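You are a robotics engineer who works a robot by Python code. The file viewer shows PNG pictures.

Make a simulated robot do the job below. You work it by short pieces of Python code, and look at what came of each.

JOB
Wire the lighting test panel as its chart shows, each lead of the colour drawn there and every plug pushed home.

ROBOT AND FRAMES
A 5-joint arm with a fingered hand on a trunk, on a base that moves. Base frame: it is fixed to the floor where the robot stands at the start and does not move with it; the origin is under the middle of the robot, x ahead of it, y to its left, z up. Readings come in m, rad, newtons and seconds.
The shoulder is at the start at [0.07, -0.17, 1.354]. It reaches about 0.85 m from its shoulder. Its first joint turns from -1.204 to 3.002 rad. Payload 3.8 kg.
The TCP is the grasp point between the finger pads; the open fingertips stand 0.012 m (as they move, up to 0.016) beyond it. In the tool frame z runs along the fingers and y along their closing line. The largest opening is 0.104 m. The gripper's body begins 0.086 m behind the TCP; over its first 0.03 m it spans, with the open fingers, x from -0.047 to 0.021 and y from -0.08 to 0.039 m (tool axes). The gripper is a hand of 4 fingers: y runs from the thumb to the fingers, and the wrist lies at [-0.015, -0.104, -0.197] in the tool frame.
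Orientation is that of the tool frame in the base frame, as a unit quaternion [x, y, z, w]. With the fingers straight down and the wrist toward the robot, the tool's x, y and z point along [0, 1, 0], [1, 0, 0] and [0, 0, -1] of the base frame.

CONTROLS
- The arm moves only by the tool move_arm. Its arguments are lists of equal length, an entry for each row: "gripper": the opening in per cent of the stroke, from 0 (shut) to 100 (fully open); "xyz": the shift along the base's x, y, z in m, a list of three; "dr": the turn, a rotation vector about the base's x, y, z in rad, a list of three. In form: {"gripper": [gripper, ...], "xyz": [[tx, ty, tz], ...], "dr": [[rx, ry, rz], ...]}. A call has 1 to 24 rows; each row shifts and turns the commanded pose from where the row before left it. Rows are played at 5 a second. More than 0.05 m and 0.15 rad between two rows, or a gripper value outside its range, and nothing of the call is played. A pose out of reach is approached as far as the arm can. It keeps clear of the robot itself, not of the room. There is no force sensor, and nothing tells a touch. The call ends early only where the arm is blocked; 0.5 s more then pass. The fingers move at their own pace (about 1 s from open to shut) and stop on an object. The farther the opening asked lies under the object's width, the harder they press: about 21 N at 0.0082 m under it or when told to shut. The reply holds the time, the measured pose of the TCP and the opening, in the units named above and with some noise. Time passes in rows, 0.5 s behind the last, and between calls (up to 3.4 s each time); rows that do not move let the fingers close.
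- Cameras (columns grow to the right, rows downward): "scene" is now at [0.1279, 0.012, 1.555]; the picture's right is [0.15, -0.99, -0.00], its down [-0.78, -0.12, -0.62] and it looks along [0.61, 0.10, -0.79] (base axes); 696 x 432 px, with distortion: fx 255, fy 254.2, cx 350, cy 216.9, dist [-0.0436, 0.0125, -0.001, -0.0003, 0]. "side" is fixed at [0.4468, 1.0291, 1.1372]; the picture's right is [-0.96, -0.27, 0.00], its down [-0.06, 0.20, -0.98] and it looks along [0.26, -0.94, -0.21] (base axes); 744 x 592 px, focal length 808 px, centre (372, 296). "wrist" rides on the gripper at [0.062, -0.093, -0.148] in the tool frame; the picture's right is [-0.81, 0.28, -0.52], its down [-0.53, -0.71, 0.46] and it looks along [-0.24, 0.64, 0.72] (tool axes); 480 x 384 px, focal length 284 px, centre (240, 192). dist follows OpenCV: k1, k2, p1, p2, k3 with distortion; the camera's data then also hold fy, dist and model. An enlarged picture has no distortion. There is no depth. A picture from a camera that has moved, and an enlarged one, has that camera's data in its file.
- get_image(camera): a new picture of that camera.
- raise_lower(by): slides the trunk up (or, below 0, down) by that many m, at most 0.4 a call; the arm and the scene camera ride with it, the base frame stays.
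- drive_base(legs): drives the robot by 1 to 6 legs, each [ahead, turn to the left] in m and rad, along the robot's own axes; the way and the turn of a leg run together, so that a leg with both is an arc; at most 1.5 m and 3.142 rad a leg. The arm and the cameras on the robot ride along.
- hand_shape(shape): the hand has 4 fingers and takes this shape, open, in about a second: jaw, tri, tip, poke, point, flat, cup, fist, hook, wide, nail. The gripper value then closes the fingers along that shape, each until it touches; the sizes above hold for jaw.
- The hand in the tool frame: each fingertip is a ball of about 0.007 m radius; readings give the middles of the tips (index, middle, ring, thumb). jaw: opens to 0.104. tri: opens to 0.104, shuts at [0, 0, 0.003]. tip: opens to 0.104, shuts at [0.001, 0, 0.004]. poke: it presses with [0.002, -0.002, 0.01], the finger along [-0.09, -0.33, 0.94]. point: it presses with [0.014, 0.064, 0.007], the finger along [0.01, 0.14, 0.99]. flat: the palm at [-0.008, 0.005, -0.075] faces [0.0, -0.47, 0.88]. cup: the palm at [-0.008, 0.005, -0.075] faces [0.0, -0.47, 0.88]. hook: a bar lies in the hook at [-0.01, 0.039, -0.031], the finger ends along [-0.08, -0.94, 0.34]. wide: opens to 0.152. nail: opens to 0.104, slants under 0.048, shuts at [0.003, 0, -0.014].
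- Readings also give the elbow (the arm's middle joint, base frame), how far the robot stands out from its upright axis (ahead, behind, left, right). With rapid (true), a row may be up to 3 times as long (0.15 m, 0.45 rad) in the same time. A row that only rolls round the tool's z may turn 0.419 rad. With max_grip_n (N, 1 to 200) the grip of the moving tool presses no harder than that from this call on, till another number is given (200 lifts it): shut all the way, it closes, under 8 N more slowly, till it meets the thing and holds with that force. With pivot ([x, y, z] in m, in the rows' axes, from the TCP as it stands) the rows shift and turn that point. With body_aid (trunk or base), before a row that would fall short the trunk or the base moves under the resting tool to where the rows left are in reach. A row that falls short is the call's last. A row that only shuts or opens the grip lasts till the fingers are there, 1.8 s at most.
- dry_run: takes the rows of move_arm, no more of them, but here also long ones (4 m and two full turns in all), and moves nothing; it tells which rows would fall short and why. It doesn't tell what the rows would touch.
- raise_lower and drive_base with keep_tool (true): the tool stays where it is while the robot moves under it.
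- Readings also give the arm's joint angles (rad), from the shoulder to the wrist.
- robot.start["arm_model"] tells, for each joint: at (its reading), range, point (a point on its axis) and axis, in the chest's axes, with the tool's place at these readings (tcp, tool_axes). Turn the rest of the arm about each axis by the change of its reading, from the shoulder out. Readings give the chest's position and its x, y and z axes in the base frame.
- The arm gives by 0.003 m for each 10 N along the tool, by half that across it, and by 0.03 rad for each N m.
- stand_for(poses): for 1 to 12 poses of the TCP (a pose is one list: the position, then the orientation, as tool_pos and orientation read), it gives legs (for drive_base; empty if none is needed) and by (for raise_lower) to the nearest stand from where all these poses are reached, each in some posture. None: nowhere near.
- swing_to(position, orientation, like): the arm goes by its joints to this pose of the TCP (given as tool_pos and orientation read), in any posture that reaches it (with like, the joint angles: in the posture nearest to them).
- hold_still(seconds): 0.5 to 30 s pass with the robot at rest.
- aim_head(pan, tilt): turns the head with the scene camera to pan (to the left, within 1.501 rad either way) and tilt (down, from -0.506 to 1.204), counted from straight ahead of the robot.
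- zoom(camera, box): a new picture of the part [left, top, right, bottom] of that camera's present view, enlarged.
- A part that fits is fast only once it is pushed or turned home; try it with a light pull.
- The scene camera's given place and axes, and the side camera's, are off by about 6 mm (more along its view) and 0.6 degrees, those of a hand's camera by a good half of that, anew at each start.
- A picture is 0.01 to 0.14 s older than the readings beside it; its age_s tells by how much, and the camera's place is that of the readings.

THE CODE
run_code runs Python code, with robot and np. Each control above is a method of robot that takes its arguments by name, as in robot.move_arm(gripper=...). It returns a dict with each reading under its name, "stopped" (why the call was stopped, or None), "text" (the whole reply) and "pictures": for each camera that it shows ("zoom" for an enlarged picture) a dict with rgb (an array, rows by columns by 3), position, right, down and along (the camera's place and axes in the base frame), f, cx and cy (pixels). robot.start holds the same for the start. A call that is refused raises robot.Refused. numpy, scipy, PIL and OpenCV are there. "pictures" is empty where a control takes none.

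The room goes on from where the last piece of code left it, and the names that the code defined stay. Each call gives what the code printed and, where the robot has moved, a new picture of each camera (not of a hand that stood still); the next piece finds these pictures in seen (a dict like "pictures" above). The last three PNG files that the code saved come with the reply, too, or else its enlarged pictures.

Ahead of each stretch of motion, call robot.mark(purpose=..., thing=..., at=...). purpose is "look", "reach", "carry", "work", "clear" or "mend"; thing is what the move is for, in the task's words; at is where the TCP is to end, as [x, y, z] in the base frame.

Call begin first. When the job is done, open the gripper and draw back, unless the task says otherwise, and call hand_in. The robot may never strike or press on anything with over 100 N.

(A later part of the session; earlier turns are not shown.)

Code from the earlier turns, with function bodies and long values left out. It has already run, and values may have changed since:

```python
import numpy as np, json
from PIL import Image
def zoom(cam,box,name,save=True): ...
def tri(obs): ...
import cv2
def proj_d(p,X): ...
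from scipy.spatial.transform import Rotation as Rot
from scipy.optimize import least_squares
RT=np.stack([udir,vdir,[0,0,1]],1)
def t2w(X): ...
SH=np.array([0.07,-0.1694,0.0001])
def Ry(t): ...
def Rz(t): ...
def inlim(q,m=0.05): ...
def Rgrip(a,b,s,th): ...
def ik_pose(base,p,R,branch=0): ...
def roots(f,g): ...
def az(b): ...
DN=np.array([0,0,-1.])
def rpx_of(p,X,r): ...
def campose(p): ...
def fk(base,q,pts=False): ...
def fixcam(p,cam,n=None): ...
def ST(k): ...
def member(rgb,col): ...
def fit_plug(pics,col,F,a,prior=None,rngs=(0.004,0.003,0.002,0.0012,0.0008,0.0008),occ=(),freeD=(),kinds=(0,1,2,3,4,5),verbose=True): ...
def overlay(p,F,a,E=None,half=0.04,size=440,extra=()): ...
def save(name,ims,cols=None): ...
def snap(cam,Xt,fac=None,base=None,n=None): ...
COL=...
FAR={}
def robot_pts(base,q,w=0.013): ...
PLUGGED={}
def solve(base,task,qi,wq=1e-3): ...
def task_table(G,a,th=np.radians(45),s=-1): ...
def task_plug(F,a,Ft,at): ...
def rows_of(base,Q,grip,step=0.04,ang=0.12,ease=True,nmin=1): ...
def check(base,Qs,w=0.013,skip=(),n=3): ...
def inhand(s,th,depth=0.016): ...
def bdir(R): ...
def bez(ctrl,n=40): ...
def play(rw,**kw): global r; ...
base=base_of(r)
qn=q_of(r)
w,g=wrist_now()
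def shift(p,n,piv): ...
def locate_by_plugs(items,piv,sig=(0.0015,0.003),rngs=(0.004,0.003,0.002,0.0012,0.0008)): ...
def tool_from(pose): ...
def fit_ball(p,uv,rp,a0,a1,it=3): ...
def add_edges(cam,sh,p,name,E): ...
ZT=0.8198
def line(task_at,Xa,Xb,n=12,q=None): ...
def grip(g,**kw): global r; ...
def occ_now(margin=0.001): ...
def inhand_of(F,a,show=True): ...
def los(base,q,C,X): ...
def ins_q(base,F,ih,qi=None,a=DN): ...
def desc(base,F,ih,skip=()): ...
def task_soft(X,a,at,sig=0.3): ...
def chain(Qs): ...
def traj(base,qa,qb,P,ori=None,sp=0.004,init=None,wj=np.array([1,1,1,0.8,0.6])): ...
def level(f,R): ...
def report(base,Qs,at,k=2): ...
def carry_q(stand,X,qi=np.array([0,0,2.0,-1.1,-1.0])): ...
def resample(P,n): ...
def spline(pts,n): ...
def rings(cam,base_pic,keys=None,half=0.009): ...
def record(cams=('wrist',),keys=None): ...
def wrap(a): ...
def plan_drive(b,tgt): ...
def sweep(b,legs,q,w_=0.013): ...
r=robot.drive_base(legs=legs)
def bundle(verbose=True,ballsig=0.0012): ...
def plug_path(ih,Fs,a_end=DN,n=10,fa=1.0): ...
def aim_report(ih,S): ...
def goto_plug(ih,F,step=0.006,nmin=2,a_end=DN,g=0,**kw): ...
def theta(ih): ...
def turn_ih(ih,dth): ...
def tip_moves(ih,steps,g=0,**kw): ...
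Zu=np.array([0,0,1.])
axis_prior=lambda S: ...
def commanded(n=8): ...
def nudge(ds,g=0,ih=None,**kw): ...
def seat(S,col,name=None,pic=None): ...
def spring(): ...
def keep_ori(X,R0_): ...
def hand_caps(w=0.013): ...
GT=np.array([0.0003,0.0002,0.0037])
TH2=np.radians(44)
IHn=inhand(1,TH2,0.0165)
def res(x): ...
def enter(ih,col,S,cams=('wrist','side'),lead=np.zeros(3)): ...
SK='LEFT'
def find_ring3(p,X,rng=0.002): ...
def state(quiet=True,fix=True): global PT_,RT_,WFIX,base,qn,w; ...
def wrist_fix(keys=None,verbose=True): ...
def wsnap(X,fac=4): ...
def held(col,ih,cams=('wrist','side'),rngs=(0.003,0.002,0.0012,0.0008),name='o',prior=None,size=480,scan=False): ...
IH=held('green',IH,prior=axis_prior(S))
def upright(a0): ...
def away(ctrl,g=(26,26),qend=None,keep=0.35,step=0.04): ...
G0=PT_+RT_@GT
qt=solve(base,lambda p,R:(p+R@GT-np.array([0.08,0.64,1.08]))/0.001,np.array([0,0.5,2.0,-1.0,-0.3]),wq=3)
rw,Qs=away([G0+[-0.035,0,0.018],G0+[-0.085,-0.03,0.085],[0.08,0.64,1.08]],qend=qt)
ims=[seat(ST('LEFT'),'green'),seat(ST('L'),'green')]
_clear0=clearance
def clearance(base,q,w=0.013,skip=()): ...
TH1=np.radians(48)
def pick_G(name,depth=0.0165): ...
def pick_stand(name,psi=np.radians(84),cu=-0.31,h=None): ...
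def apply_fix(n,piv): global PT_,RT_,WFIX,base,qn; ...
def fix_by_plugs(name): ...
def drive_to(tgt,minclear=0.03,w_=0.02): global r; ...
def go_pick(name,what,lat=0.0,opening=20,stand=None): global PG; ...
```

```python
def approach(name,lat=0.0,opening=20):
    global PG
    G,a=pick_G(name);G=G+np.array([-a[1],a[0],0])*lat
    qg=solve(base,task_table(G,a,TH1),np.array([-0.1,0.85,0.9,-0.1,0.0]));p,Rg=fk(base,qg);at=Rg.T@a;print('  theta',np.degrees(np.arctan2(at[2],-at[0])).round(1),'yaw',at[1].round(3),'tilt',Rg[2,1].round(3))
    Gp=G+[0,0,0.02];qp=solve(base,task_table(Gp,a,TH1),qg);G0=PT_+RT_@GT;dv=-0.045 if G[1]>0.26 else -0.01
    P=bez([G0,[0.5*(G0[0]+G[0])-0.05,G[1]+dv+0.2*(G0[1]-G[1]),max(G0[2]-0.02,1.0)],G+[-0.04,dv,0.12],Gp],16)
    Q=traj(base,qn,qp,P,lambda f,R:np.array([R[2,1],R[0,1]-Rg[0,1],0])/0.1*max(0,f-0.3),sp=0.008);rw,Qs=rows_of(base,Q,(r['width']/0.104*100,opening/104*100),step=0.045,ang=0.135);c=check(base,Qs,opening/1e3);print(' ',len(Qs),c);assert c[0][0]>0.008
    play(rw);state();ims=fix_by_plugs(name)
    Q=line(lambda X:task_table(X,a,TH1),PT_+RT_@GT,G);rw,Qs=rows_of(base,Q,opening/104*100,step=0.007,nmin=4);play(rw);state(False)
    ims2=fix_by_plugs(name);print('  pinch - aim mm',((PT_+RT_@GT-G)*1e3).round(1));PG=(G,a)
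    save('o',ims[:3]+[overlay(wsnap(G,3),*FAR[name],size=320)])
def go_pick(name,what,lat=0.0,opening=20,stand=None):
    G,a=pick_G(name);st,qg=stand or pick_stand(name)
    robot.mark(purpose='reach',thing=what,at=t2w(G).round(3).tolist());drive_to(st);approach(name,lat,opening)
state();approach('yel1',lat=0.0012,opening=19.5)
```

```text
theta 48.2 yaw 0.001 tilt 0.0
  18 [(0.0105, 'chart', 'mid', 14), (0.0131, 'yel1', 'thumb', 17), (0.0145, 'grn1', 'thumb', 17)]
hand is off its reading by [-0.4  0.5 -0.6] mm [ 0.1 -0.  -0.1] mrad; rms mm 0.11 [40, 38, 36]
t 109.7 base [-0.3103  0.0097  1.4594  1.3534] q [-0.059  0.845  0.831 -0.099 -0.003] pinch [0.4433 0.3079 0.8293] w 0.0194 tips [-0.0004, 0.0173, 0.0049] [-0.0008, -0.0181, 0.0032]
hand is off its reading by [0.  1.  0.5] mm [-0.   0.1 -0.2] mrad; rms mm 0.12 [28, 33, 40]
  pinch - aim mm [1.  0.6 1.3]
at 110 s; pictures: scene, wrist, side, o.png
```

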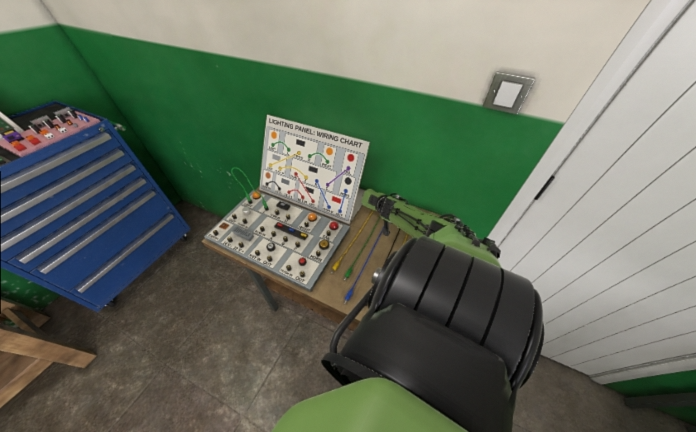

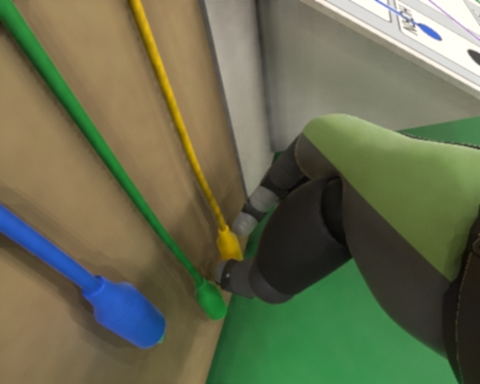

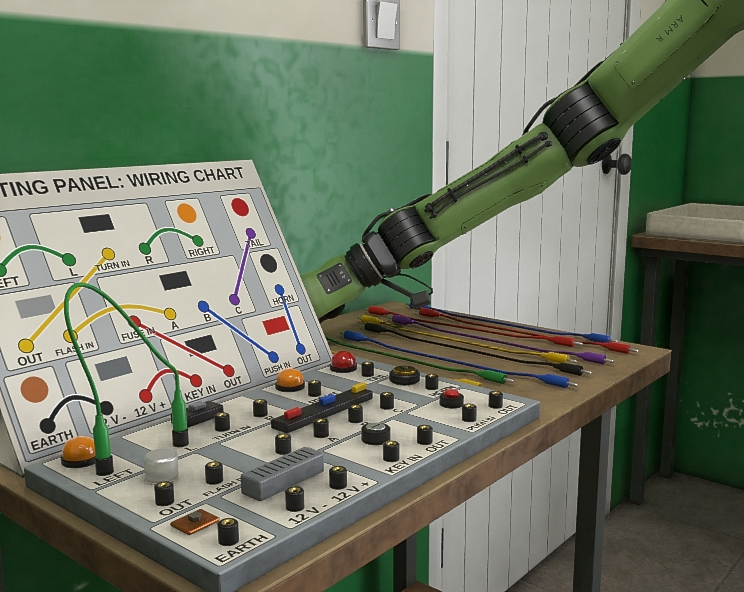

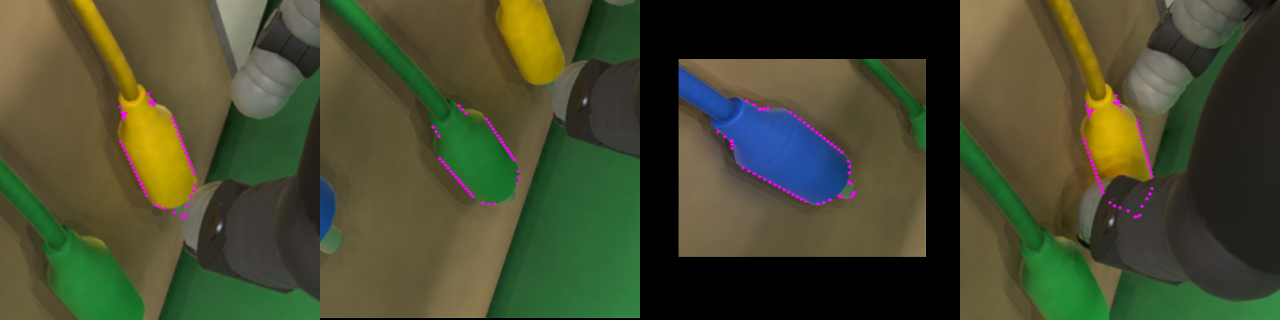

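```python
def rows_of(base,Q,grip,step=0.04,ang=0.12,ease=True,nmin=1,ramp=2):
    Q=np.array(Q);PR=[fk(base,q) for q in Q]
    ds=[max(np.linalg.norm(PR[i+1][0]-PR[i][0])/step,np.linalg.norm(Rot.from_matrix(PR[i+1][1]@PR[i][1].T).as_rotvec())/ang,np.abs(Q[i+1]-Q[i]).max()/0.2,1e-9) for i in range(len(Q)-1)]
    s=np.concatenate([[0],np.cumsum(ds)]);L=s[-1];n=max(nmin,int(np.ceil(L)))
    while True:
        wts=np.ones(n)
        if ease and n>=4: i=np.arange(n);wts=np.minimum(1,np.minimum(i+1,n-i)/(ramp+0.6))
        if L/wts.sum()*wts.max()<=1.0001: break
        n+=1
    t=np.concatenate([[0],np.cumsum(wts)])/wts.sum()*L
    Qs=np.stack([np.interp(t,s,Q[:,j]) for j in range(5)],1);PR=[fk(base,q) for q in Qs]
    xyz=[(RT@(PR[i+1][0]-PR[i][0])).tolist() for i in range(n)];dr=[(RT@Rot.from_matrix(PR[i+1][1]@PR[i][1].T).as_rotvec()).tolist() for i in range(n)]
    g=np.interp(np.arange(1,n+1),[0,max(1,0.6*n)],grip).tolist() if np.ndim(grip) else [float(grip)]*n
    return dict(gripper=g,xyz=xyz,dr=dr),Qs
def plan_lift(stand,vc,ztop=1.26,zc=1.0,uc=-0.055):
    G0=PT_+RT_@GT;qc=carry_q(stand,np.array([uc,vc,zc]));pe=fk(base,qc)[0]
    Sh=np.array([base[0],base[1],0])+Rz(base[2])@SH;d=G0-Sh;a0=np.arctan2(d[1],d[0]);de=pe-Sh;a1=np.arctan2(de[1],de[0])
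    pol=lambda rad,an,z:np.array([Sh[0]+rad*np.cos(an),Sh[1]+rad*np.sin(an),z])
    v1=min(G0[1],0.275);top=np.array([G0[0]-0.085,v1+0.005,ztop-0.05]);dt=top-Sh;at_=np.arctan2(dt[1],dt[0]);rad=np.clip(np.hypot(*dt[:2]),0.5,0.56)
    P=spline([G0,[G0[0]-0.008,G0[1]-(G0[1]-v1)*0.35,G0[2]+0.05],[G0[0]-0.035,v1,1.02],top,pol(rad,at_*0.6+a1*0.4,ztop),pol(0.5,at_*0.18+a1*0.82,ztop-0.01),pol(0.47,a1,0.45*zc+0.55*ztop),pe],26)
    R0_=RT_.copy()
    Q=traj(base,qn,qc,P,lambda f,R:[R[2,1]/0.35*(1+4*max(0,1-f*5)),(R[0,1]-R0_[0,1])/0.1*max(0,1-f*5)],sp=0.012)
    pts=np.array([fk(base,q)[0] for q in Q]);k=int(np.argmin(np.linalg.norm(pts-top,axis=1)))
    A=rows_of(base,Q[:k+1],0,step=0.045,ang=0.135,ramp=2);B=rows_of(base,Q[k:],0,step=0.048,ang=0.135,ramp=4)
    print('lift rows',len(A[1])-1,len(B[1])-1,'qc',qc.round(2),check(base,np.vstack([A[1][3:],B[1]])),'q range',Q.min(0).round(2),Q.max(0).round(2))
    return A,B,Q
STAND=np.array([-0.385,0.30,np.radians(66),base[3]]);IH0=(np.array([-0.0085,0.0008,0.0172]),np.array([-np.cos(TH1),0,np.sin(TH1)]))
print(desc(STAND,ST('TURN'),IH0,('TURN',)),'|',desc(STAND,np.array([-0.02,0.61,0.77]),IHn),'|',desc(STAND,ST('OUTF'),IHn,('OUTF',)))
A,B,Q=plan_lift(STAND,0.63);report(base,np.vstack([A[1],B[1]]),IH0[1],2)
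```

```text
b89 q[-0.1  0.6  1.5 -0.6  1.7] (0.0098, 'turnsw', 'index') see-9/17 | b19 q[-0.3  0.   1.7 -0.4 -1. ] (0.0015, 'table', 'thumb') see-8/8 | b12 q[ 0.2  0.2  1.4 -0.7 -0.9] (0.0135, 'can', 'thumb') see-35/14
lift rows 13 21 qc [-0.22 -0.1   2.41 -1.24 -1.02] [(0.0006, 'chart', 'mid', 1), (0.046, 'yel1', 'index', 0), (0.0485, 'grn1', 'thumb', 0)] q range [-0.38 -0.12  0.83 -1.87 -1.13] [ 0.51  1.35  2.41 -0.1   0.45]
[0.441 0.309 0.833] a [ 1.   -0.05  0.01] y [ 0.05  1.   -0.  ] [-0.06  0.84  0.83 -0.1  -0.  ]
[0.438 0.302 0.862] a [ 1.  -0.1  0. ] y [ 0.1   0.99 -0.03] [-0.18  0.93  1.04 -0.29  0.13]
[0.427 0.294 0.919] a [ 0.98 -0.21  0.05] y [ 0.22  0.97 -0.09] [-0.33  1.07  1.35 -0.66  0.33]
[0.415 0.287 0.979] a [ 0.92 -0.35  0.16] y [ 0.37  0.92 -0.11] [-0.38  1.18  1.56 -1.03  0.43]
[0.402 0.274 1.047] a [ 0.82 -0.47  0.31] y [ 0.52  0.85 -0.1 ] [-0.35  1.26  1.72 -1.39  0.43]
[0.386 0.264 1.127] a [ 0.71 -0.54  0.45] y [ 0.64  0.76 -0.1 ] [-0.26  1.32  1.83 -1.71  0.32]
[0.365 0.279 1.194] a [ 0.69 -0.52  0.5 ] y [ 0.64  0.76 -0.1 ] [-0.12  1.35  1.94 -1.86  0.15]
[0.359 0.287 1.206] a [ 0.71 -0.5   0.5 ] y [ 0.62  0.78 -0.1 ] [-0.08  1.35  1.96 -1.87  0.11]
[0.346 0.306 1.226] a [ 0.75 -0.46  0.48] y [ 0.56  0.82 -0.09] [-0.    1.33  2.02 -1.87  0.03]
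[0.313 0.352 1.248] a [ 0.84 -0.33  0.43] y [ 0.39  0.92 -0.06] [ 0.15  1.23  2.11 -1.8  -0.12]
[0.267 0.415 1.258] a [ 0.92 -0.12  0.38] y [ 0.14  0.99 -0.02] [ 0.31  1.05  2.17 -1.69 -0.34]
[0.201 0.476 1.263] a [0.92 0.11 0.36] y [-0.13  0.99  0.01] [ 0.43  0.8   2.22 -1.6  -0.6 ]
[0.115 0.517 1.268] a [0.87 0.32 0.37] y [-0.36  0.93  0.04] [ 0.5   0.53  2.29 -1.58 -0.85]
[0.023 0.537 1.257] a [0.81 0.49 0.32] y [-0.54  0.84  0.08] [ 0.51  0.24  2.36 -1.59 -1.03]
[-0.054  0.542  1.203] a [0.77 0.62 0.16] y [-0.64  0.76  0.1 ] [ 0.42  0.    2.37 -1.59 -1.12]
[-0.094  0.516  1.122] a [ 0.75  0.66 -0.01] y [-0.66  0.75  0.08] [ 0.23 -0.11  2.36 -1.55 -1.13]
[-0.101  0.466  1.048] a [ 0.78  0.62 -0.11] y [-0.62  0.78  0.05] [-0.01 -0.12  2.39 -1.42 -1.08]
[-0.098  0.431  1.01 ] a [ 0.8   0.58 -0.14] y [-0.58  0.81  0.05] [-0.18 -0.1   2.41 -1.27 -1.03]
at 110 s; pictures: none, as the robot has not moved
```

```python
def plan_lift(stand,vc,ztop=1.26,zc=1.0,uc=-0.055):
    G0=PT_+RT_@GT;qc=carry_q(stand,np.array([uc,vc,zc]));pe=fk(base,qc)[0]
    Sh=np.array([base[0],base[1],0])+Rz(base[2])@SH;de=pe-Sh;a1=np.arctan2(de[1],de[0])
    pol=lambda rad,an,z:np.array([Sh[0]+rad*np.cos(an),Sh[1]+rad*np.sin(an),z])
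    v1=min(G0[1],0.245);top=np.array([G0[0]-0.075,v1+0.025,ztop-0.05]);dt=top-Sh;at_=np.arctan2(dt[1],dt[0]);rad=np.clip(np.hypot(*dt[:2]),0.5,0.56)
    P=spline([G0,[G0[0]-0.008,G0[1]-(G0[1]-v1)*0.3,G0[2]+0.04],[G0[0]-0.028,v1,0.98],top,pol(rad,at_*0.6+a1*0.4,ztop),pol(0.5,at_*0.18+a1*0.82,ztop-0.01),pol(0.47,a1,0.45*zc+0.55*ztop),pe],26)
    R0_=RT_.copy()
    Q=traj(base,qn,qc,P,lambda f,R:[R[2,1]/0.35*(1+4*max(0,1-f*5)),(R[0,1]-R0_[0,1])/0.1*max(0,1-f*5)],sp=0.012)
    pts=np.array([fk(base,q)[0] for q in Q]);k=int(np.argmin(np.linalg.norm(pts-top,axis=1)))
    A=rows_of(base,Q[:k+1],0,step=0.045,ang=0.135,ramp=2);B=rows_of(base,Q[k:],0,step=0.048,ang=0.135,ramp=4);c=check(base,np.vstack([A[1][3:],B[1]]))
    print('lift rows',len(A[1])-1,len(B[1])-1,'qc',qc.round(2),c,'q range',Q.min(0).round(2),Q.max(0).round(2))
    assert c[0][0]>0.012 and inlim(Q.min(0),0.01) and inlim(Q.max(0),0.01)
    return A,B,Q
def close_on(name):
    """last correction and close"""
    global r
    G,a=pick_G(name);Q=line(lambda X:task_table(X,a,TH1),PT_+RT_@GT,G,n=2);rw,Qs=rows_of(base,Q,r['width']/0.104*100,step=0.01,nmin=1)
    rw={'gripper':[0.,0.],'xyz':rw['xyz'][:1]+[[0,0,0]],'dr':rw['dr'][:1]+[[0,0,0]]};play(rw);state()
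    tp=np.array(r['fingertips']);print('  closed: width',r['width'],'tip gap',round(tp[0,1]-tp[3,1],4),'pinch-aim',((PT_+RT_@GT-G)*1e3).round(1));F,a=FAR[name]
    return RT_.T@(F-PT_),RT_.T@a
def holding():
    tp=np.array(r['fingertips']);g=tp[0,1]-tp[3,1]
    if not 0.0185<g<0.0275: raise RuntimeError(f'tip gap {g}: not holding?')
def roll_in(SK,ih,dv=-0.045,hover=0.006,zmid=0.0):
    S=ST(SK);qh=ins_q(base,S+Zu*(0.013+hover),ih);assert qh is not None
    G0=PT_+RT_@GT;ph_,Rh=fk(base,qh);pe=ph_+Rh@GT;du=pe[0]-G0[0]
    P=spline([G0,[G0[0]+0.28*du,pe[1]+dv,0.985+zmid],[G0[0]+0.6*du,pe[1]+dv*0.6,0.955+zmid],[pe[0]-0.018,pe[1]+dv*0.1,0.92],pe],14)
    Q=traj(base,qn,qh,P,lambda f,R:(R@ih[1]-DN)*max(0,f-0.35)*8,sp=0.005)
    rw,Qs=rows_of(base,Q,0,step=0.035,ang=0.14);c=check(base,Qs,skip=(SK,));print('  roll in',len(Qs)-1,c);return rw,Qs,c
A,B,Q=plan_lift(STAND,0.61)
_b,_q,_p,_R=base,qn,PT_,RT_
base=STAND;qn=Q[-1];PT_,RT_=fk(base,qn);rw,Qs,c=roll_in('TURN',IH0);report(base,Qs,IH0[1],2)
base,qn,PT_,RT_=_b,_q,_p,_R
```

```text
lift rows 13 23 qc [-0.27 -0.07  2.46 -1.24 -1.01] [(0.0151, 'chart', 'palm', 0), (0.0418, 'yel1', 'index', 0), (0.0427, 'grn1', 'thumb', 0)] q range [-0.46 -0.15  0.83 -1.87 -1.35] [ 0.29  1.4   2.46 -0.1   0.53]
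  roll in 23 [(0.0259, 'turnsw', 'index', 23), (0.0374, 'fuses', 'thumb', 23), (0.0386, 'L', 'thumb', 23)]
[-0.057  0.609  1.003] a [ 0.94  0.3  -0.13] y [-0.3   0.95  0.04] [-0.27 -0.07  2.46 -1.24 -1.01]
[-0.049  0.607  1.   ] a [ 0.96  0.25 -0.11] y [-0.23  0.96  0.17] [-0.36 -0.02  2.43 -1.01 -0.87]
[-0.036  0.594  0.999] a [ 0.96  0.24 -0.11] y [-0.18  0.9   0.39] [-0.5   0.17  2.39 -0.64 -0.54]
[-0.008  0.578  0.994] a [ 0.94  0.27 -0.21] y [-0.16  0.9   0.41] [-0.53  0.48  2.36 -0.6  -0.15]
[0.018 0.57  0.988] a [ 0.9   0.15 -0.41] y [0.04 0.91 0.41] [-0.5   0.65  2.34 -0.7   0.24]
[0.039 0.57  0.982] a [ 0.81  0.01 -0.58] y [0.28 0.87 0.41] [-0.47  0.71  2.3  -0.77  0.57]
[0.056 0.573 0.976] a [ 0.68 -0.09 -0.73] y [0.51 0.77 0.38] [-0.44  0.73  2.25 -0.81  0.85]
[0.073 0.578 0.969] a [ 0.51 -0.13 -0.85] y [0.71 0.63 0.33] [-0.41  0.73  2.2  -0.84  1.12]
[0.09  0.583 0.963] a [ 0.33 -0.13 -0.93] y [0.86 0.45 0.24] [-0.37  0.73  2.14 -0.86  1.37]
[0.113 0.59  0.955] a [ 0.15 -0.07 -0.99] y [0.96 0.25 0.13] [-0.33  0.71  2.06 -0.87  1.62]
[0.161 0.602 0.939] a [ 0.02  0.   -1.  ] y [1.   0.04 0.03] [-0.23  0.67  1.89 -0.85  1.8 ]
[0.207 0.613 0.904] a [ 0.  0. -1.] y [ 1.   -0.04  0.  ] [-0.1   0.61  1.65 -0.75  1.77]
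at 110 s; pictures: none, as the robot has not moved
```

```python
def take(name,SK,stand,vc,what,**kw):
    global IH
    IH=close_on(name);holding();del FAR[name]
    robot.mark(purpose='carry',thing=what,at=t2w(ST(SK)+[0,0,0.02]).round(3).tolist())
    A,B,Q=plan_lift(stand,vc,**kw);play(A[0]);holding()
    pz=robot.get_image(camera='side')['pictures']['side']['rgb'];play(B[0]);state();holding();Image.fromarray(pz).save('o2.png')
    drive_to(stand,w_=0.013);holding();IH=held(COL[name],IH,scan=True)
take('yel1','TURN',STAND,0.61,'yellow lead, first plug')
```

```text
closed: width 0.0091 tip gap 0.0235 pinch-aim [-0.4 -0.7  0.4]
lift rows 13 23 qc [-0.27 -0.07  2.46 -1.24 -1.01] [(0.0168, 'chart', 'palm', 0), (0.0418, 'grn1', 'thumb', 0), (0.0528, 'table', 'index', 0)] q range [-0.46 -0.15  0.83 -1.87 -1.35] [ 0.29  1.4   2.46 -0.09  0.53]
legs [[0.046, 0.45], [0.214, 0.0], [0.046, -0.757]] max base u -0.31 hand u -0.357 -0.055 clear (0.1597, 'KEY', 'thumb')
  landed [-0.3867  0.2979  1.146   1.353 ] wanted [-0.385   0.3     1.1519  1.3539] None
  n [17, 39] in hand: F [-0.0106 -0.0012  0.0179] a [-0.7298 -0.0677  0.6803] theta 43.0 depth mm 19.5 off mm [1.5 0.8 1.7]
at 125 s; pictures: scene, wrist, side, o2.png, o.png
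```

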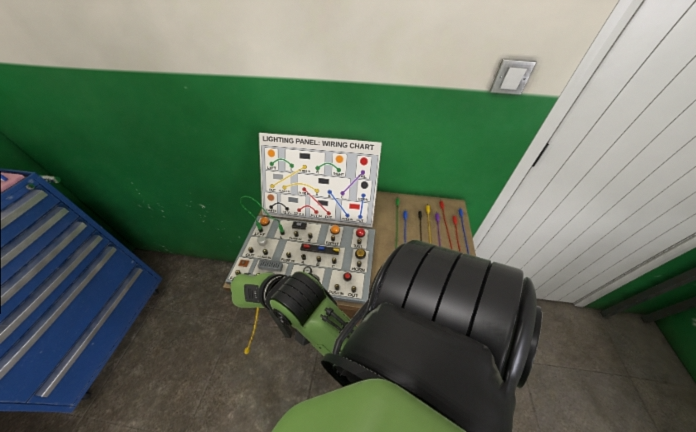

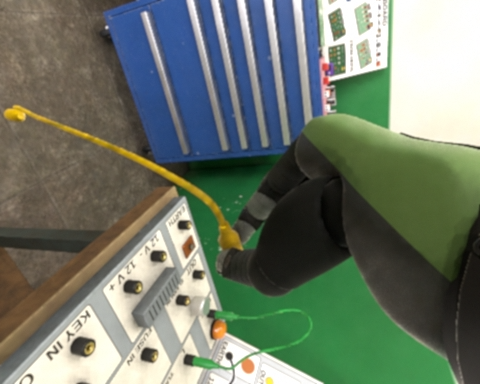

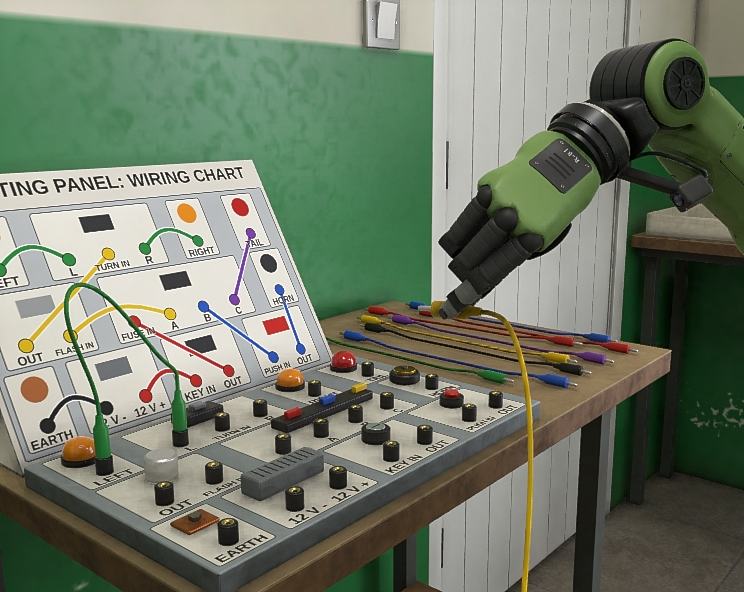

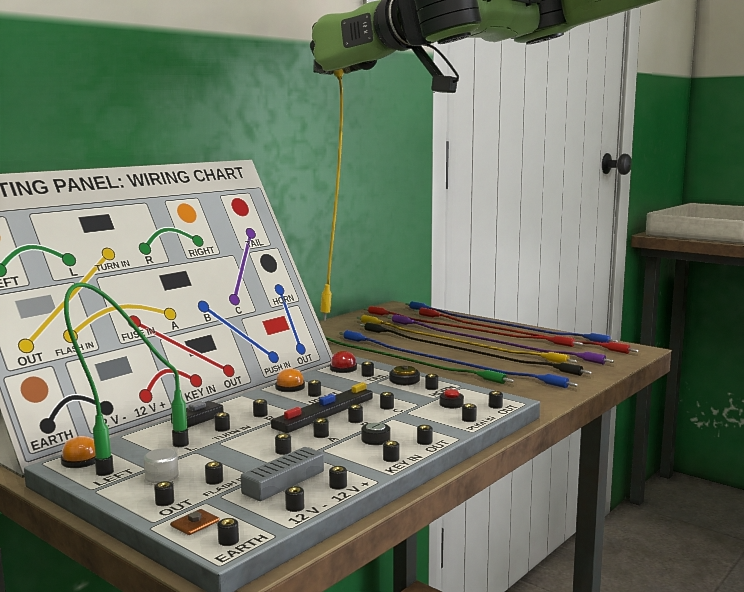

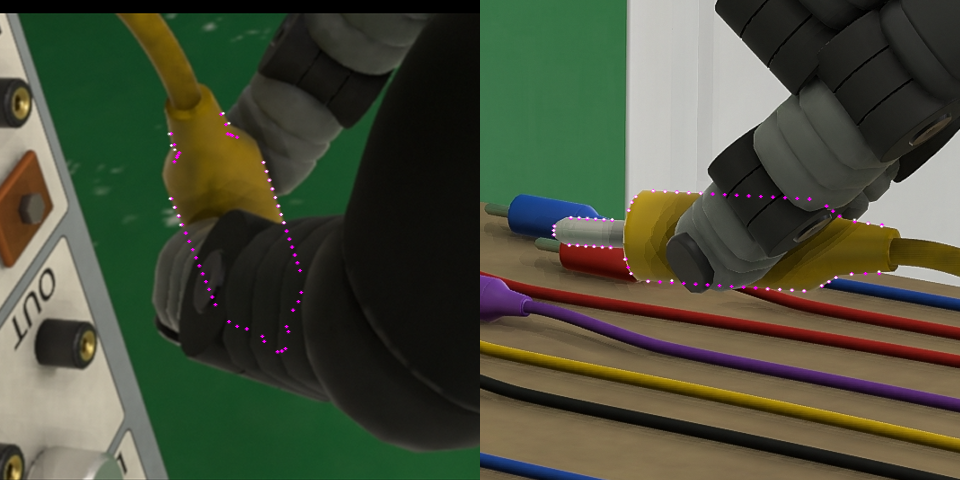

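```python
WIDE=(0.005,0.004,0.003,0.002,0.0012,0.0008)
def enter(ih,col,S,cams=('wrist','side'),scan=True):
    ims=[]
    ih=held(col,ih,cams,scan=scan);ims+=held.ims;T=aim_report(ih,S);a0=RT_@ih[1]
    if np.linalg.norm((T-S)[:2])>0.009 or not 0.0003<T[2]-S[2]<0.013 or min(held.n)<10: print('NOT ENTERED');return ih,False
    a1=a0+(DN-a0)*(0.7 if theta(ih)>0.6 else 0.2);h0=min(T[2]-S[2],0.0025);far_=np.linalg.norm((T-S)[:2])>0.0035 or np.linalg.norm(a1-a0)>0.07
    if far_:
        ih=tip_moves(ih,[(S+Zu*min(T[2]-S[2],0.004),a1,0),(S+Zu*0.003,a1,0)]);ih=held(col,ih,cams,rngs=(0.002,0.0012,0.0008));ims+=held.ims;T=aim_report(ih,S);a1=RT_@ih[1];h0=min(T[2]-S[2],0.002)
        if np.linalg.norm((T-S)[:2])>0.005 or T[2]-S[2]<0.0002: save('o',ims,2);print('NOT ENTERED');return ih,False
    ih=tip_moves(ih,[(S+Zu*h0,a1,0),(S+Zu*min(h0,0.001),a1,0),(S-Zu*0.0015,a1,0),(S-Zu*0.0045,a1,0)])
    ih=held(col,ih,cams,rngs=(0.002,0.0012,0.0008));ims+=held.ims;T=aim_report(ih,S);save('o',[cv2.resize(i,(380,380),interpolation=cv2.INTER_AREA) for i in ims[0::2]+ims[1::2]],len(ims)//2)
    ok=np.linalg.norm((T-S)[:2])<0.0016 and T[2]-S[2]<-0.0019
    print('entered' if ok else 'NOT ENTERED');return ih,ok
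def push_home(ih,col,S,cams=('wrist','side'),thmin=np.radians(43)):
    global IH
    robot.mark(purpose='work',thing=f'{col} plug in {SK}',at=t2w(S+Zu*0.02).round(3).tolist())
    give=az(base[2]+0.25);T=PT_+RT_@(ih[0]+ih[1]*0.013);a0=RT_@ih[1];z0=T[2]-S[2];dth=max(0,thmin-theta(ih));n=4 if dth<0.1 else 6;st=[]
    T0=np.array([T[0],T[1],S[2]])
    for f in np.linspace(0,1,n+1)[1:]:
        g_=min(1,f*2);st.append((T0*(1-g_)+S*g_+Zu*(z0-0.012*f)-give*0.0018*f,a0*(1-g_)+DN*g_,dth*f))
    ih=tip_moves(ih,st);ih=(ih[0]-ih[1]*0.0015,ih[1]);ih=held(col,ih,cams,name='o1',rngs=WIDE,prior=axis_prior(S));ims=[cv2.resize(i,(400,400)) for i in held.ims];T=aim_report(ih,S);a0=RT_@ih[1];IH=ih
    if T[2]-S[2]>-0.0055 or min(held.n)<8: print('NOT PUSHED');return False
    c=upright(a0);c*=min(1,0.0025/np.linalg.norm(c));left=max(0,T[2]-S[2]+0.013)
    nudge([c*0.7+[0,0,-0.001],c*0.3+[0,0,-left/2]-give*0.0003,[0,0,-left/2]-give*0.0003,[0,0,-0.0018]-give*0.0003]);s2=spring();ims.append(seat(S,col));save('o1',ims)
    if seat.gap>0.0006: print('NOT HOME');return False
    nudge([-s2*0.5,-s2*0.5+[0,0,0.002],[0,0,0.0022]]);spring();ims.append(seat(S,col));save('o1',ims)
    return seat.gap<0.0006
def seat(S,col,name=None,pic=None,cam='side'):
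    p=pic or (wsnap(S+Zu*0.015) if cam=='wrist' else snap(cam,S+Zu*0.015))
    pr=lambda F,a:np.concatenate([((F+a*0.008-S)[:2])/0.00003,a[:2]/0.03])
    F,a,E=fit_plug([p],col,S+Zu*0.0005,DN,prior=pr,rngs=(0.003,0.002,0.0012,0.0008,0.0008),kinds=(0,1,2,4),verbose=False);seat.gap=F[2]-S[2]
    print('  seat gap mm',round((F[2]-S[2])*1e3,2),'tilt',np.degrees(a[:2]).round(1),'n',len(E[0]),'rim',sum(e[4]==4 for e in E[0]));return overlay(p,F,a,None,size=400,half=0.032)
SK='TURN';S=ST(SK);col='yellow'
state();IH=held(col,IH,scan=True)
rw,Qs,c=roll_in(SK,turn_ih(IH,-0.035));assert c[0][0]>0.01
play(rw);state(False);holding();IH,ok=enter(turn_ih(IH,-0.035),col,S)
if ok: print('home',push_home(IH,col,S))
```

```text
n [12, 40] in hand: F [-0.0121 -0.0009  0.0178] a [-0.7409 -0.0166  0.6715] theta 42.2 depth mm 20.5 off mm [1.  0.1 1.1]
  roll in 23 [(0.0283, 'turnsw', 'index', 23), (0.0368, 'R', 'ring', 23), (0.0378, 'fuses', 'thumb', 23)]
  wrist fix mm [-0.1  1.2  0.4] ['R'] rms 0.03
t 137.7 base [-0.3868  0.2987  1.1469  1.3533] q [-0.114  0.616  1.527 -0.48   1.811] pinch [0.2135 0.6178 0.8929] w 0.0092 tips [0.002, 0.0085, 0.0034] [0.0004, -0.0131, 0.003]
  n [21, 52] in hand: F [-0.0101 -0.0011  0.0162] a [-0.7976 -0.0344  0.6023] theta 37.1 depth mm 16.8 off mm [2.1 1.7 2.9]
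tip - socket mm [0.08 0.62 9.56] tilt deg [-0.8 -3.1]
  clear [(0.0161, 'turnsw', 'index', 3), (0.0226, 'R', 'ring', 3)]
  t 141.9 off plan mm [-1.05  0.24  1.04] mrad [ 2.4  3.9 -4.9] tips [0.0016, 0.0096, 0.0043] [0.0004, -0.0131, 0.003]
  n [20, 45] in hand: F [-0.0114 -0.0002  0.0163] a [-0.807   0.0049  0.5905] theta 36.2 depth mm 17.5 off mm [1.7 1.5 2.3]
tip - socket mm [ 0.39 -0.56 -4.56] tilt deg [ 1.8 -1.6]
entered
  clear [(0.0075, 'turnsw', 'index', 5), (0.0155, 'R', 'ring', 5)]
  t 143.6 off plan mm [1.16 0.71 3.74] mrad [ 5.4 -4.1  3.5] tips [0.0025, 0.0088, 0.0037] [0.0022, -0.0115, 0.003]
  n [19, 38] in hand: F [-0.0089 -0.0008  0.0177] a [-0.7267 -0.024   0.6865] theta 43.4 depth mm 18.0 off mm [1.8 1.  2. ]
tip - socket mm [ -0.01  -0.19 -12.14] tilt deg [-1.4  0.7]
  clear [(0.0073, 'turnsw', 'index', 3), (0.0155, 'R', 'ring', 3)]
  t 144.9 off plan mm [0.57 0.61 2.56] mrad [ 2.7 -3.2  2.2] tips [0.0025, 0.0088, 0.0037] [0.0022, -0.0115, 0.003]
  spring mm [-1.1 -1.8 -7.5]
  seat gap mm 0.1 tilt [0.2 0.6] n 36 rim 6
  clear [(0.0114, 'turnsw', 'index', 0), (0.0215, 'R', 'ring', 0)]
  t 145.7 off plan mm [-1.29 -0.91 -9.67] mrad [-10.1   7.4  -0.6] tips [0.0025, 0.0088, 0.0037] [0.0014, -0.0127, 0.0031]
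  spring mm [ 0.8 -1.   2. ]
  seat gap mm 0.11 tilt [-0.3  0. ] n 35 rim 6
home True
at 146 s; pictures: scene, wrist, side, o.png, o1.png
```

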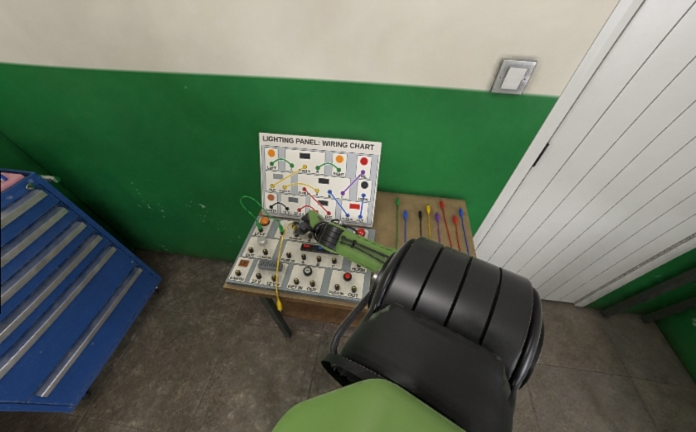

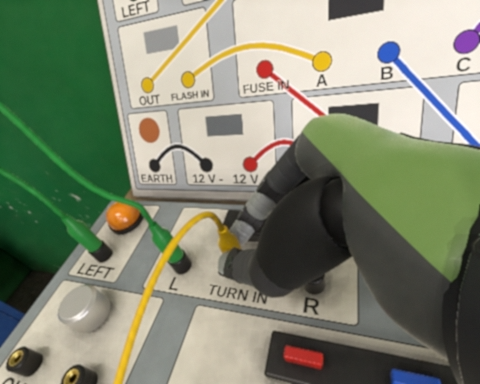

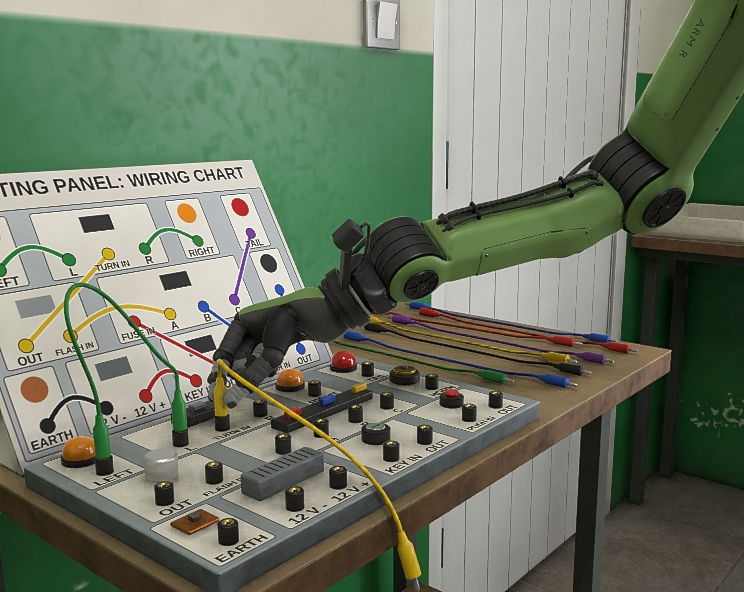

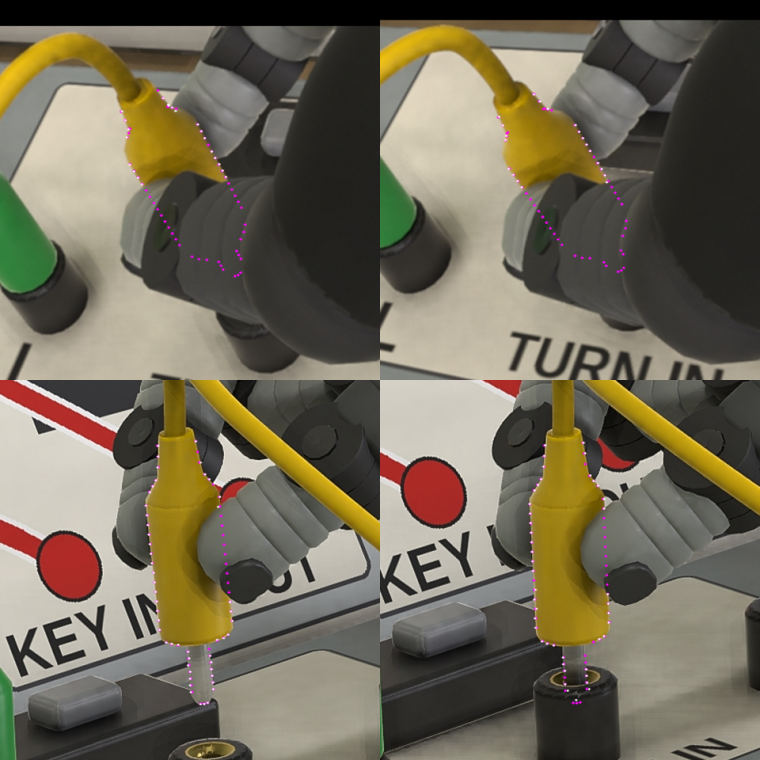

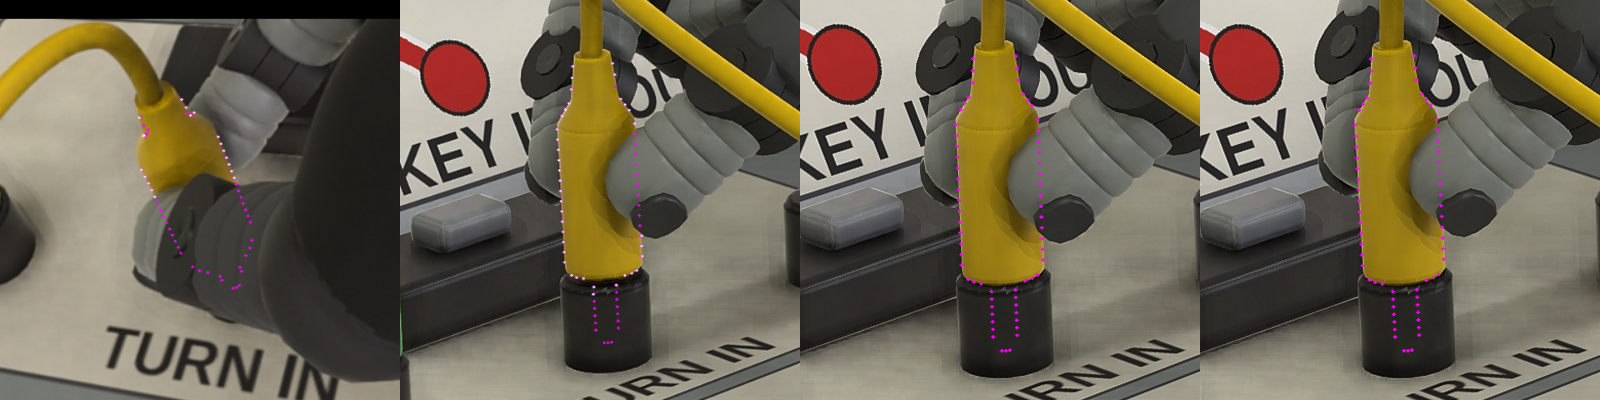

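```python
def blob(p,col,X):
    s=rpx_of(p,X,1);m=(member(p['rgb'],col)>0.5).astype(np.uint8);k=int(0.0075*s)|1
    m=cv2.morphologyEx(m,cv2.MORPH_OPEN,cv2.getStructuringElement(cv2.MORPH_ELLIPSE,(k,k)));n,lab,st,ce_=cv2.connectedComponentsWithStats(m);uv=proj_d(p,X)
    c=[(np.linalg.norm(ce_[i]-uv),ce_[i]+0.5) for i in range(1,n) if 0.6e-4<st[i,4]/s/s<7e-4]
    return min(c,key=lambda x:x[0])[1] if c else None
def find_hanging(col,X,cams=('scene','side'),uv=None,a=None):
    X=np.array(X,float)
    if uv is None:
        ps=[snap(c,X,fac=3) for c in cams];uv=[blob(p,col,X) for p in ps];print(uv);X,e=tri([(p,*u) for p,u in zip(ps,uv)]);print('blob at',X,np.round(e,4))
    ps=[wsnap(X,3) if c=='wrist' else snap(c,X) for c in cams];best=None
    for t in ([-0.35,-0.15,0.05] if a is None else [None]):
        a0=np.array([t,0,-1.]) if a is None else np.array(a,float);a0/=np.linalg.norm(a0);F,a_,E=fit_plug(ps,col,X+a0*0.015,a0,rngs=WIDE,verbose=False);n=sum(len(e) for e in E)
        if best is None or n>best[0]: best=(n,F,a_,E)
    n,F,a_,E=best;print('hanging F',F,'a',a_,[len(e) for e in E]);save('o',[overlay(p,F,a_,e) for p,e in zip(ps,E)]);find_hanging.E=list(zip(ps,E));return F,a_
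def plan_to_hanging(F2,a2,th2=TH2,via=None,rel=None):
    ih=inhand(1,th2,0.0165);qg=ins_q(base,F2,ih,a=a2);p_,R_=fk(base,qg);b2=R_[:,2]-a2*(R_[:,2]@a2);b2/=np.linalg.norm(b2)
    print('grasp q',qg.round(2),'y',R_[:,1].round(2),clearance(base,qg,0.024)[:2])
    qp=ins_q(base,F2-0.03*b2-0.018*a2-0.008*R_[:,1],ih,qi=qg,a=a2);pe=fk(base,qp);pe=pe[0]+pe[1]@GT;G0=PT_+RT_@GT;R0_=RT_.copy()
    bh=np.array([RT_[0,2],RT_[1,2],0]);bh/=np.linalg.norm(bh)
    if via is None:
        vr=min(G0[1],pe[1])-0.065
        via=[G0-bh*0.028+Zu*0.016,np.array([G0[0]-0.04,vr+0.005,0.95])]+([np.array([0.04,vr,0.955])] if G0[0]>0.15 else [])+[np.array([-0.055,pe[1]-0.04,max(0.89,pe[2]+0.08)])]
    P=spline([G0,*via,pe],22)
    Q=traj(base,qn,qp,P,lambda f,R:Rot.from_matrix(R@R0_.T).as_rotvec()/0.05*max(0,1-f/0.25)**2,sp=0.005)
    rw,Qs=rows_of(base,Q,26,step=0.045,ang=0.145);n=len(Qs)-1;rw['gripper']=np.interp(np.arange(n),[0.5*n,0.85*n],[26,33]).tolist();c=check(base,Qs[2:],0.03);print(n,c);return rw,Qs,ih,c
F2,a2=find_hanging('yellow',[-0.02,0.59,0.785]);PLUGGED['TURN']='yellow'
rw,Qs,IHn,c=plan_to_hanging(F2,a2);report(base,Qs,IHn[1],2)
```

```text
[array([328.0012, 208.2852]), array([310.5875, 489.9175])]
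blob at [-0.0199  0.6175  0.7845] [0.0004 0.0004]
hanging F [-0.0249  0.6172  0.7701] a [-0.3323 -0.0403 -0.9423] [49, 59]
grasp q [-0.19  0.05  1.72 -0.77 -0.63] y [-0.08  1.   -0.02] [(0.0038, 'table', 'thumb'), (0.0121, 'panel', 'ring')]
19 [(0.0246, 'table', 'thumb', 17), (0.032, 'TURN', 'index', 0), (0.0377, 'fuses', 'thumb', 0)]
[0.213 0.613 0.875] a [0.01 1.   0.05] y [ 1.   -0.01 -0.01] [-0.09  0.58  1.49 -0.53  1.77]
[0.208 0.574 0.905] a [ 0.01  1.   -0.01] y [ 1.   -0.01  0.01] [-0.23  0.72  1.69 -0.66  1.89]
[0.187 0.553 0.941] a [-0.11  0.97 -0.22] y [0.98 0.14 0.15] [-0.33  0.85  1.92 -0.85  1.75]
[0.156 0.543 0.961] a [-0.23  0.88 -0.41] y [0.91 0.34 0.23] [-0.38  0.89  2.08 -0.98  1.52]
[0.107 0.539 0.969] a [-0.35  0.74 -0.57] y [0.78 0.57 0.26] [-0.41  0.84  2.22 -1.06  1.2 ]
[0.043 0.542 0.959] a [-0.46  0.6  -0.65] y [0.62 0.74 0.25] [-0.43  0.64  2.32 -1.07  0.81]
[-0.019  0.552  0.934] a [-0.53  0.5  -0.68] y [0.5  0.84 0.23] [-0.44  0.36  2.33 -1.03  0.41]
[-0.058  0.571  0.889] a [-0.56  0.36 -0.75] y [0.35 0.92 0.18] [-0.41  0.11  2.2  -0.96  0.01]
[-0.054  0.592  0.847] a [-0.48  0.16 -0.86] y [0.13 0.99 0.11] [-0.33  0.04  2.02 -0.9  -0.34]
[-0.044  0.606  0.821] a [-0.36 -0.01 -0.93] y [-0.06  1.    0.02] [-0.27  0.02  1.9  -0.85 -0.62]
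at 146 s; pictures: o.png
```

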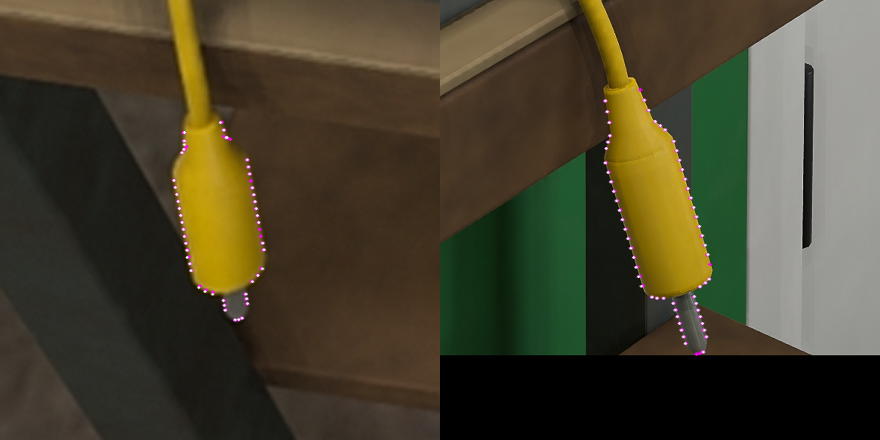

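```python
def release(SK,col,at):
    robot.mark(purpose='clear',thing=f'{col} plug in {SK}',at=t2w(at).round(3).tolist());grip(26);state();PLUGGED[SK]=col
def grab_hanging(col,F2,a2,ih,cams=('wrist','side'),lift=None):
    global IH
    ps=[wsnap(F2-a2*0.01,3) if c=='wrist' else snap(c,F2-a2*0.01) for c in cams];F0,a0=F2,a2
    F2,a2,E=fit_plug(ps,col,F2,a2,occ=occ_now(0.001),prior=lambda F,a:np.concatenate([(F-F0)/0.0006,(a-a0)/0.015]),rngs=WIDE);ims=[overlay(p,F2,a2,e,size=380) for p,e in zip(ps,E)];print('  moved mm',((F2-F0)*1e3).round(1));save('o1',ims)
    assert np.linalg.norm(F2-F0)<0.004 and max(len(e) for e in E)>15
    y=RT_[:,1];F1=PT_+RT_@ih[0];mid=F1+(F2-F1)*0.45+y*((F2-F1)@y)*0.55
    Q=plug_path(ih,[mid,F2],a2,n=8);rw,Qs=rows_of(base,Q,(33,25),step=0.012,nmin=4);c=check(base,Qs,0.026);print(' ',c);assert c[0][0]>0.0005;play(rw);state();print('  err mm',((PT_+RT_@ih[0]-F2)*1e3).round(1))
    ims.append(overlay(wsnap(F2-a2*0.01,3),F2,a2,size=380));save('o1',ims)
    grip(0);state();holding();IH=(RT_.T@(F2-PT_),RT_.T@a2);IH=(IH[0]*[1,0,1],IH[1]);return F2,a2
def carry2(SK,col,F2,what,via=None,zc=0.905,stop=None):
    global IH
    S=ST(SK);robot.mark(purpose='carry',thing=what,at=t2w(S+[0,0,0.02]).round(3).tolist());F1=PT_+RT_@IH[0];a0=RT_@IH[1]
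    pts=[F1,[min(F1[0]-0.006,-0.028),F1[1],max(0.83,F1[2]+0.05)],[-0.008,F1[1]+0.15*(S[1]-F1[1]),zc-0.012]]+(via or [[0.5*S[0]+0.005,F1[1]+0.65*(S[1]-F1[1]),zc+0.005]])+[S+[-0.008,-0.06*(S[1]-F1[1]),0.036],S+Zu*0.0185]
    if S[0]<0.06 and via is None: pts=[pts[0],pts[1],[-0.018,F1[1]+0.3*(S[1]-F1[1]),0.888],S+[-0.012,-0.1*(S[1]-F1[1]),0.038],pts[-1]]
    P=spline(pts,30);Q=[qn]
    for i,X in enumerate(P[1:]):
        f=min(1,(i+1)/12);a=a0*(1-f)+DN*f;Q.append(solve(base,task_plug(X,a/np.linalg.norm(a),*IH),Q[-1]))
    Q=np.array(Q);rw,Qs=rows_of(base,Q,0,step=0.03,ang=0.1);c=check(base,Qs[1:],skip=(SK,));print('  carry',len(Qs)-1,c,'b',round(bdir(fk(base,Q[-1])[1])))
    assert c[0][0]>0.003 and np.linalg.norm(fk(base,Q[-1])[1]@IH[1]-DN)<0.01
    play(rw);state(False);holding()
release('TURN','yellow',F2)
rw,Qs,IHn,c=plan_to_hanging(F2,a2);assert c[0][0]>0.01
robot.mark(purpose='reach',thing='yellow lead, second plug',at=t2w(F2-a2*0.0165).round(3).tolist())
play(rw);state(False)
F2,a2=grab_hanging('yellow',F2,a2,IHn)
SK='OUTF';S=ST(SK);carry2(SK,'yellow',F2,'yellow lead, second plug')
IH=held('yellow',IH,rngs=WIDE);aim_report(IH,S)
```

```text
grasp q [-0.19  0.05  1.72 -0.77 -0.63] y [-0.08  1.   -0.02] [(0.0038, 'table', 'thumb'), (0.0121, 'panel', 'ring')]
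19 [(0.0245, 'table', 'thumb', 17), (0.0336, 'TURN', 'index', 0), (0.0384, 'panel', 'thumb', 17)]
t 151.4 base [-0.3857  0.2987  1.1463  1.3539] q [-0.257  0.016  1.869 -0.843 -0.675] pinch [-0.0398  0.608   0.8128] w 0.034 tips [0.0002, 0.0239, 0.0044] [0.0009, -0.0249, 0.0038]
fit F [-0.0244  0.6167  0.7697] a [-0.3307 -0.0457 -0.9426] n [34, 50] inl [25, 50] sd mm [0.05 0.04 0.07] deg [0.2 0.1] {}
  moved mm [ 0.4 -0.5 -0.3]
  [(0.0032, 'table', 'thumb', 5), (0.0119, 'panel', 'ring', 5), (0.0352, '12+', 'ring', 5)]
  err mm [-0.7  1.  -0.3]
  carry 13 [(0.0065, 'table', 'thumb', 0), (0.0176, 'panel', 'ring', 0), (0.0236, 'can', 'thumb', 12)] b 11
  wrist fix mm [1.  1.4 0.3] ['OUTF', 'FLASH', 'EARTH', '12-'] rms 0.05
t 157.3 base [-0.385   0.2999  1.1456  1.3543] q [ 0.225  0.154  1.467 -0.717 -0.856] pinch [0.1241 0.7521 0.8888] w 0.0058 tips [0.001, 0.0092, 0.0035] [0.0001, -0.0123, 0.0031]
  n [33, 28] in hand: F [ 0.0127 -0.0015  0.0144] a [ 0.7189 -0.0595  0.6926] theta 43.9 depth mm 16.4 off mm [ 0.4  1.1 -0.3]
tip - socket mm [-1.38  0.45  5.13] tilt deg [ 0.4 -3.1]
at 157 s; pictures: scene, wrist, side, o1.png, o.png
```

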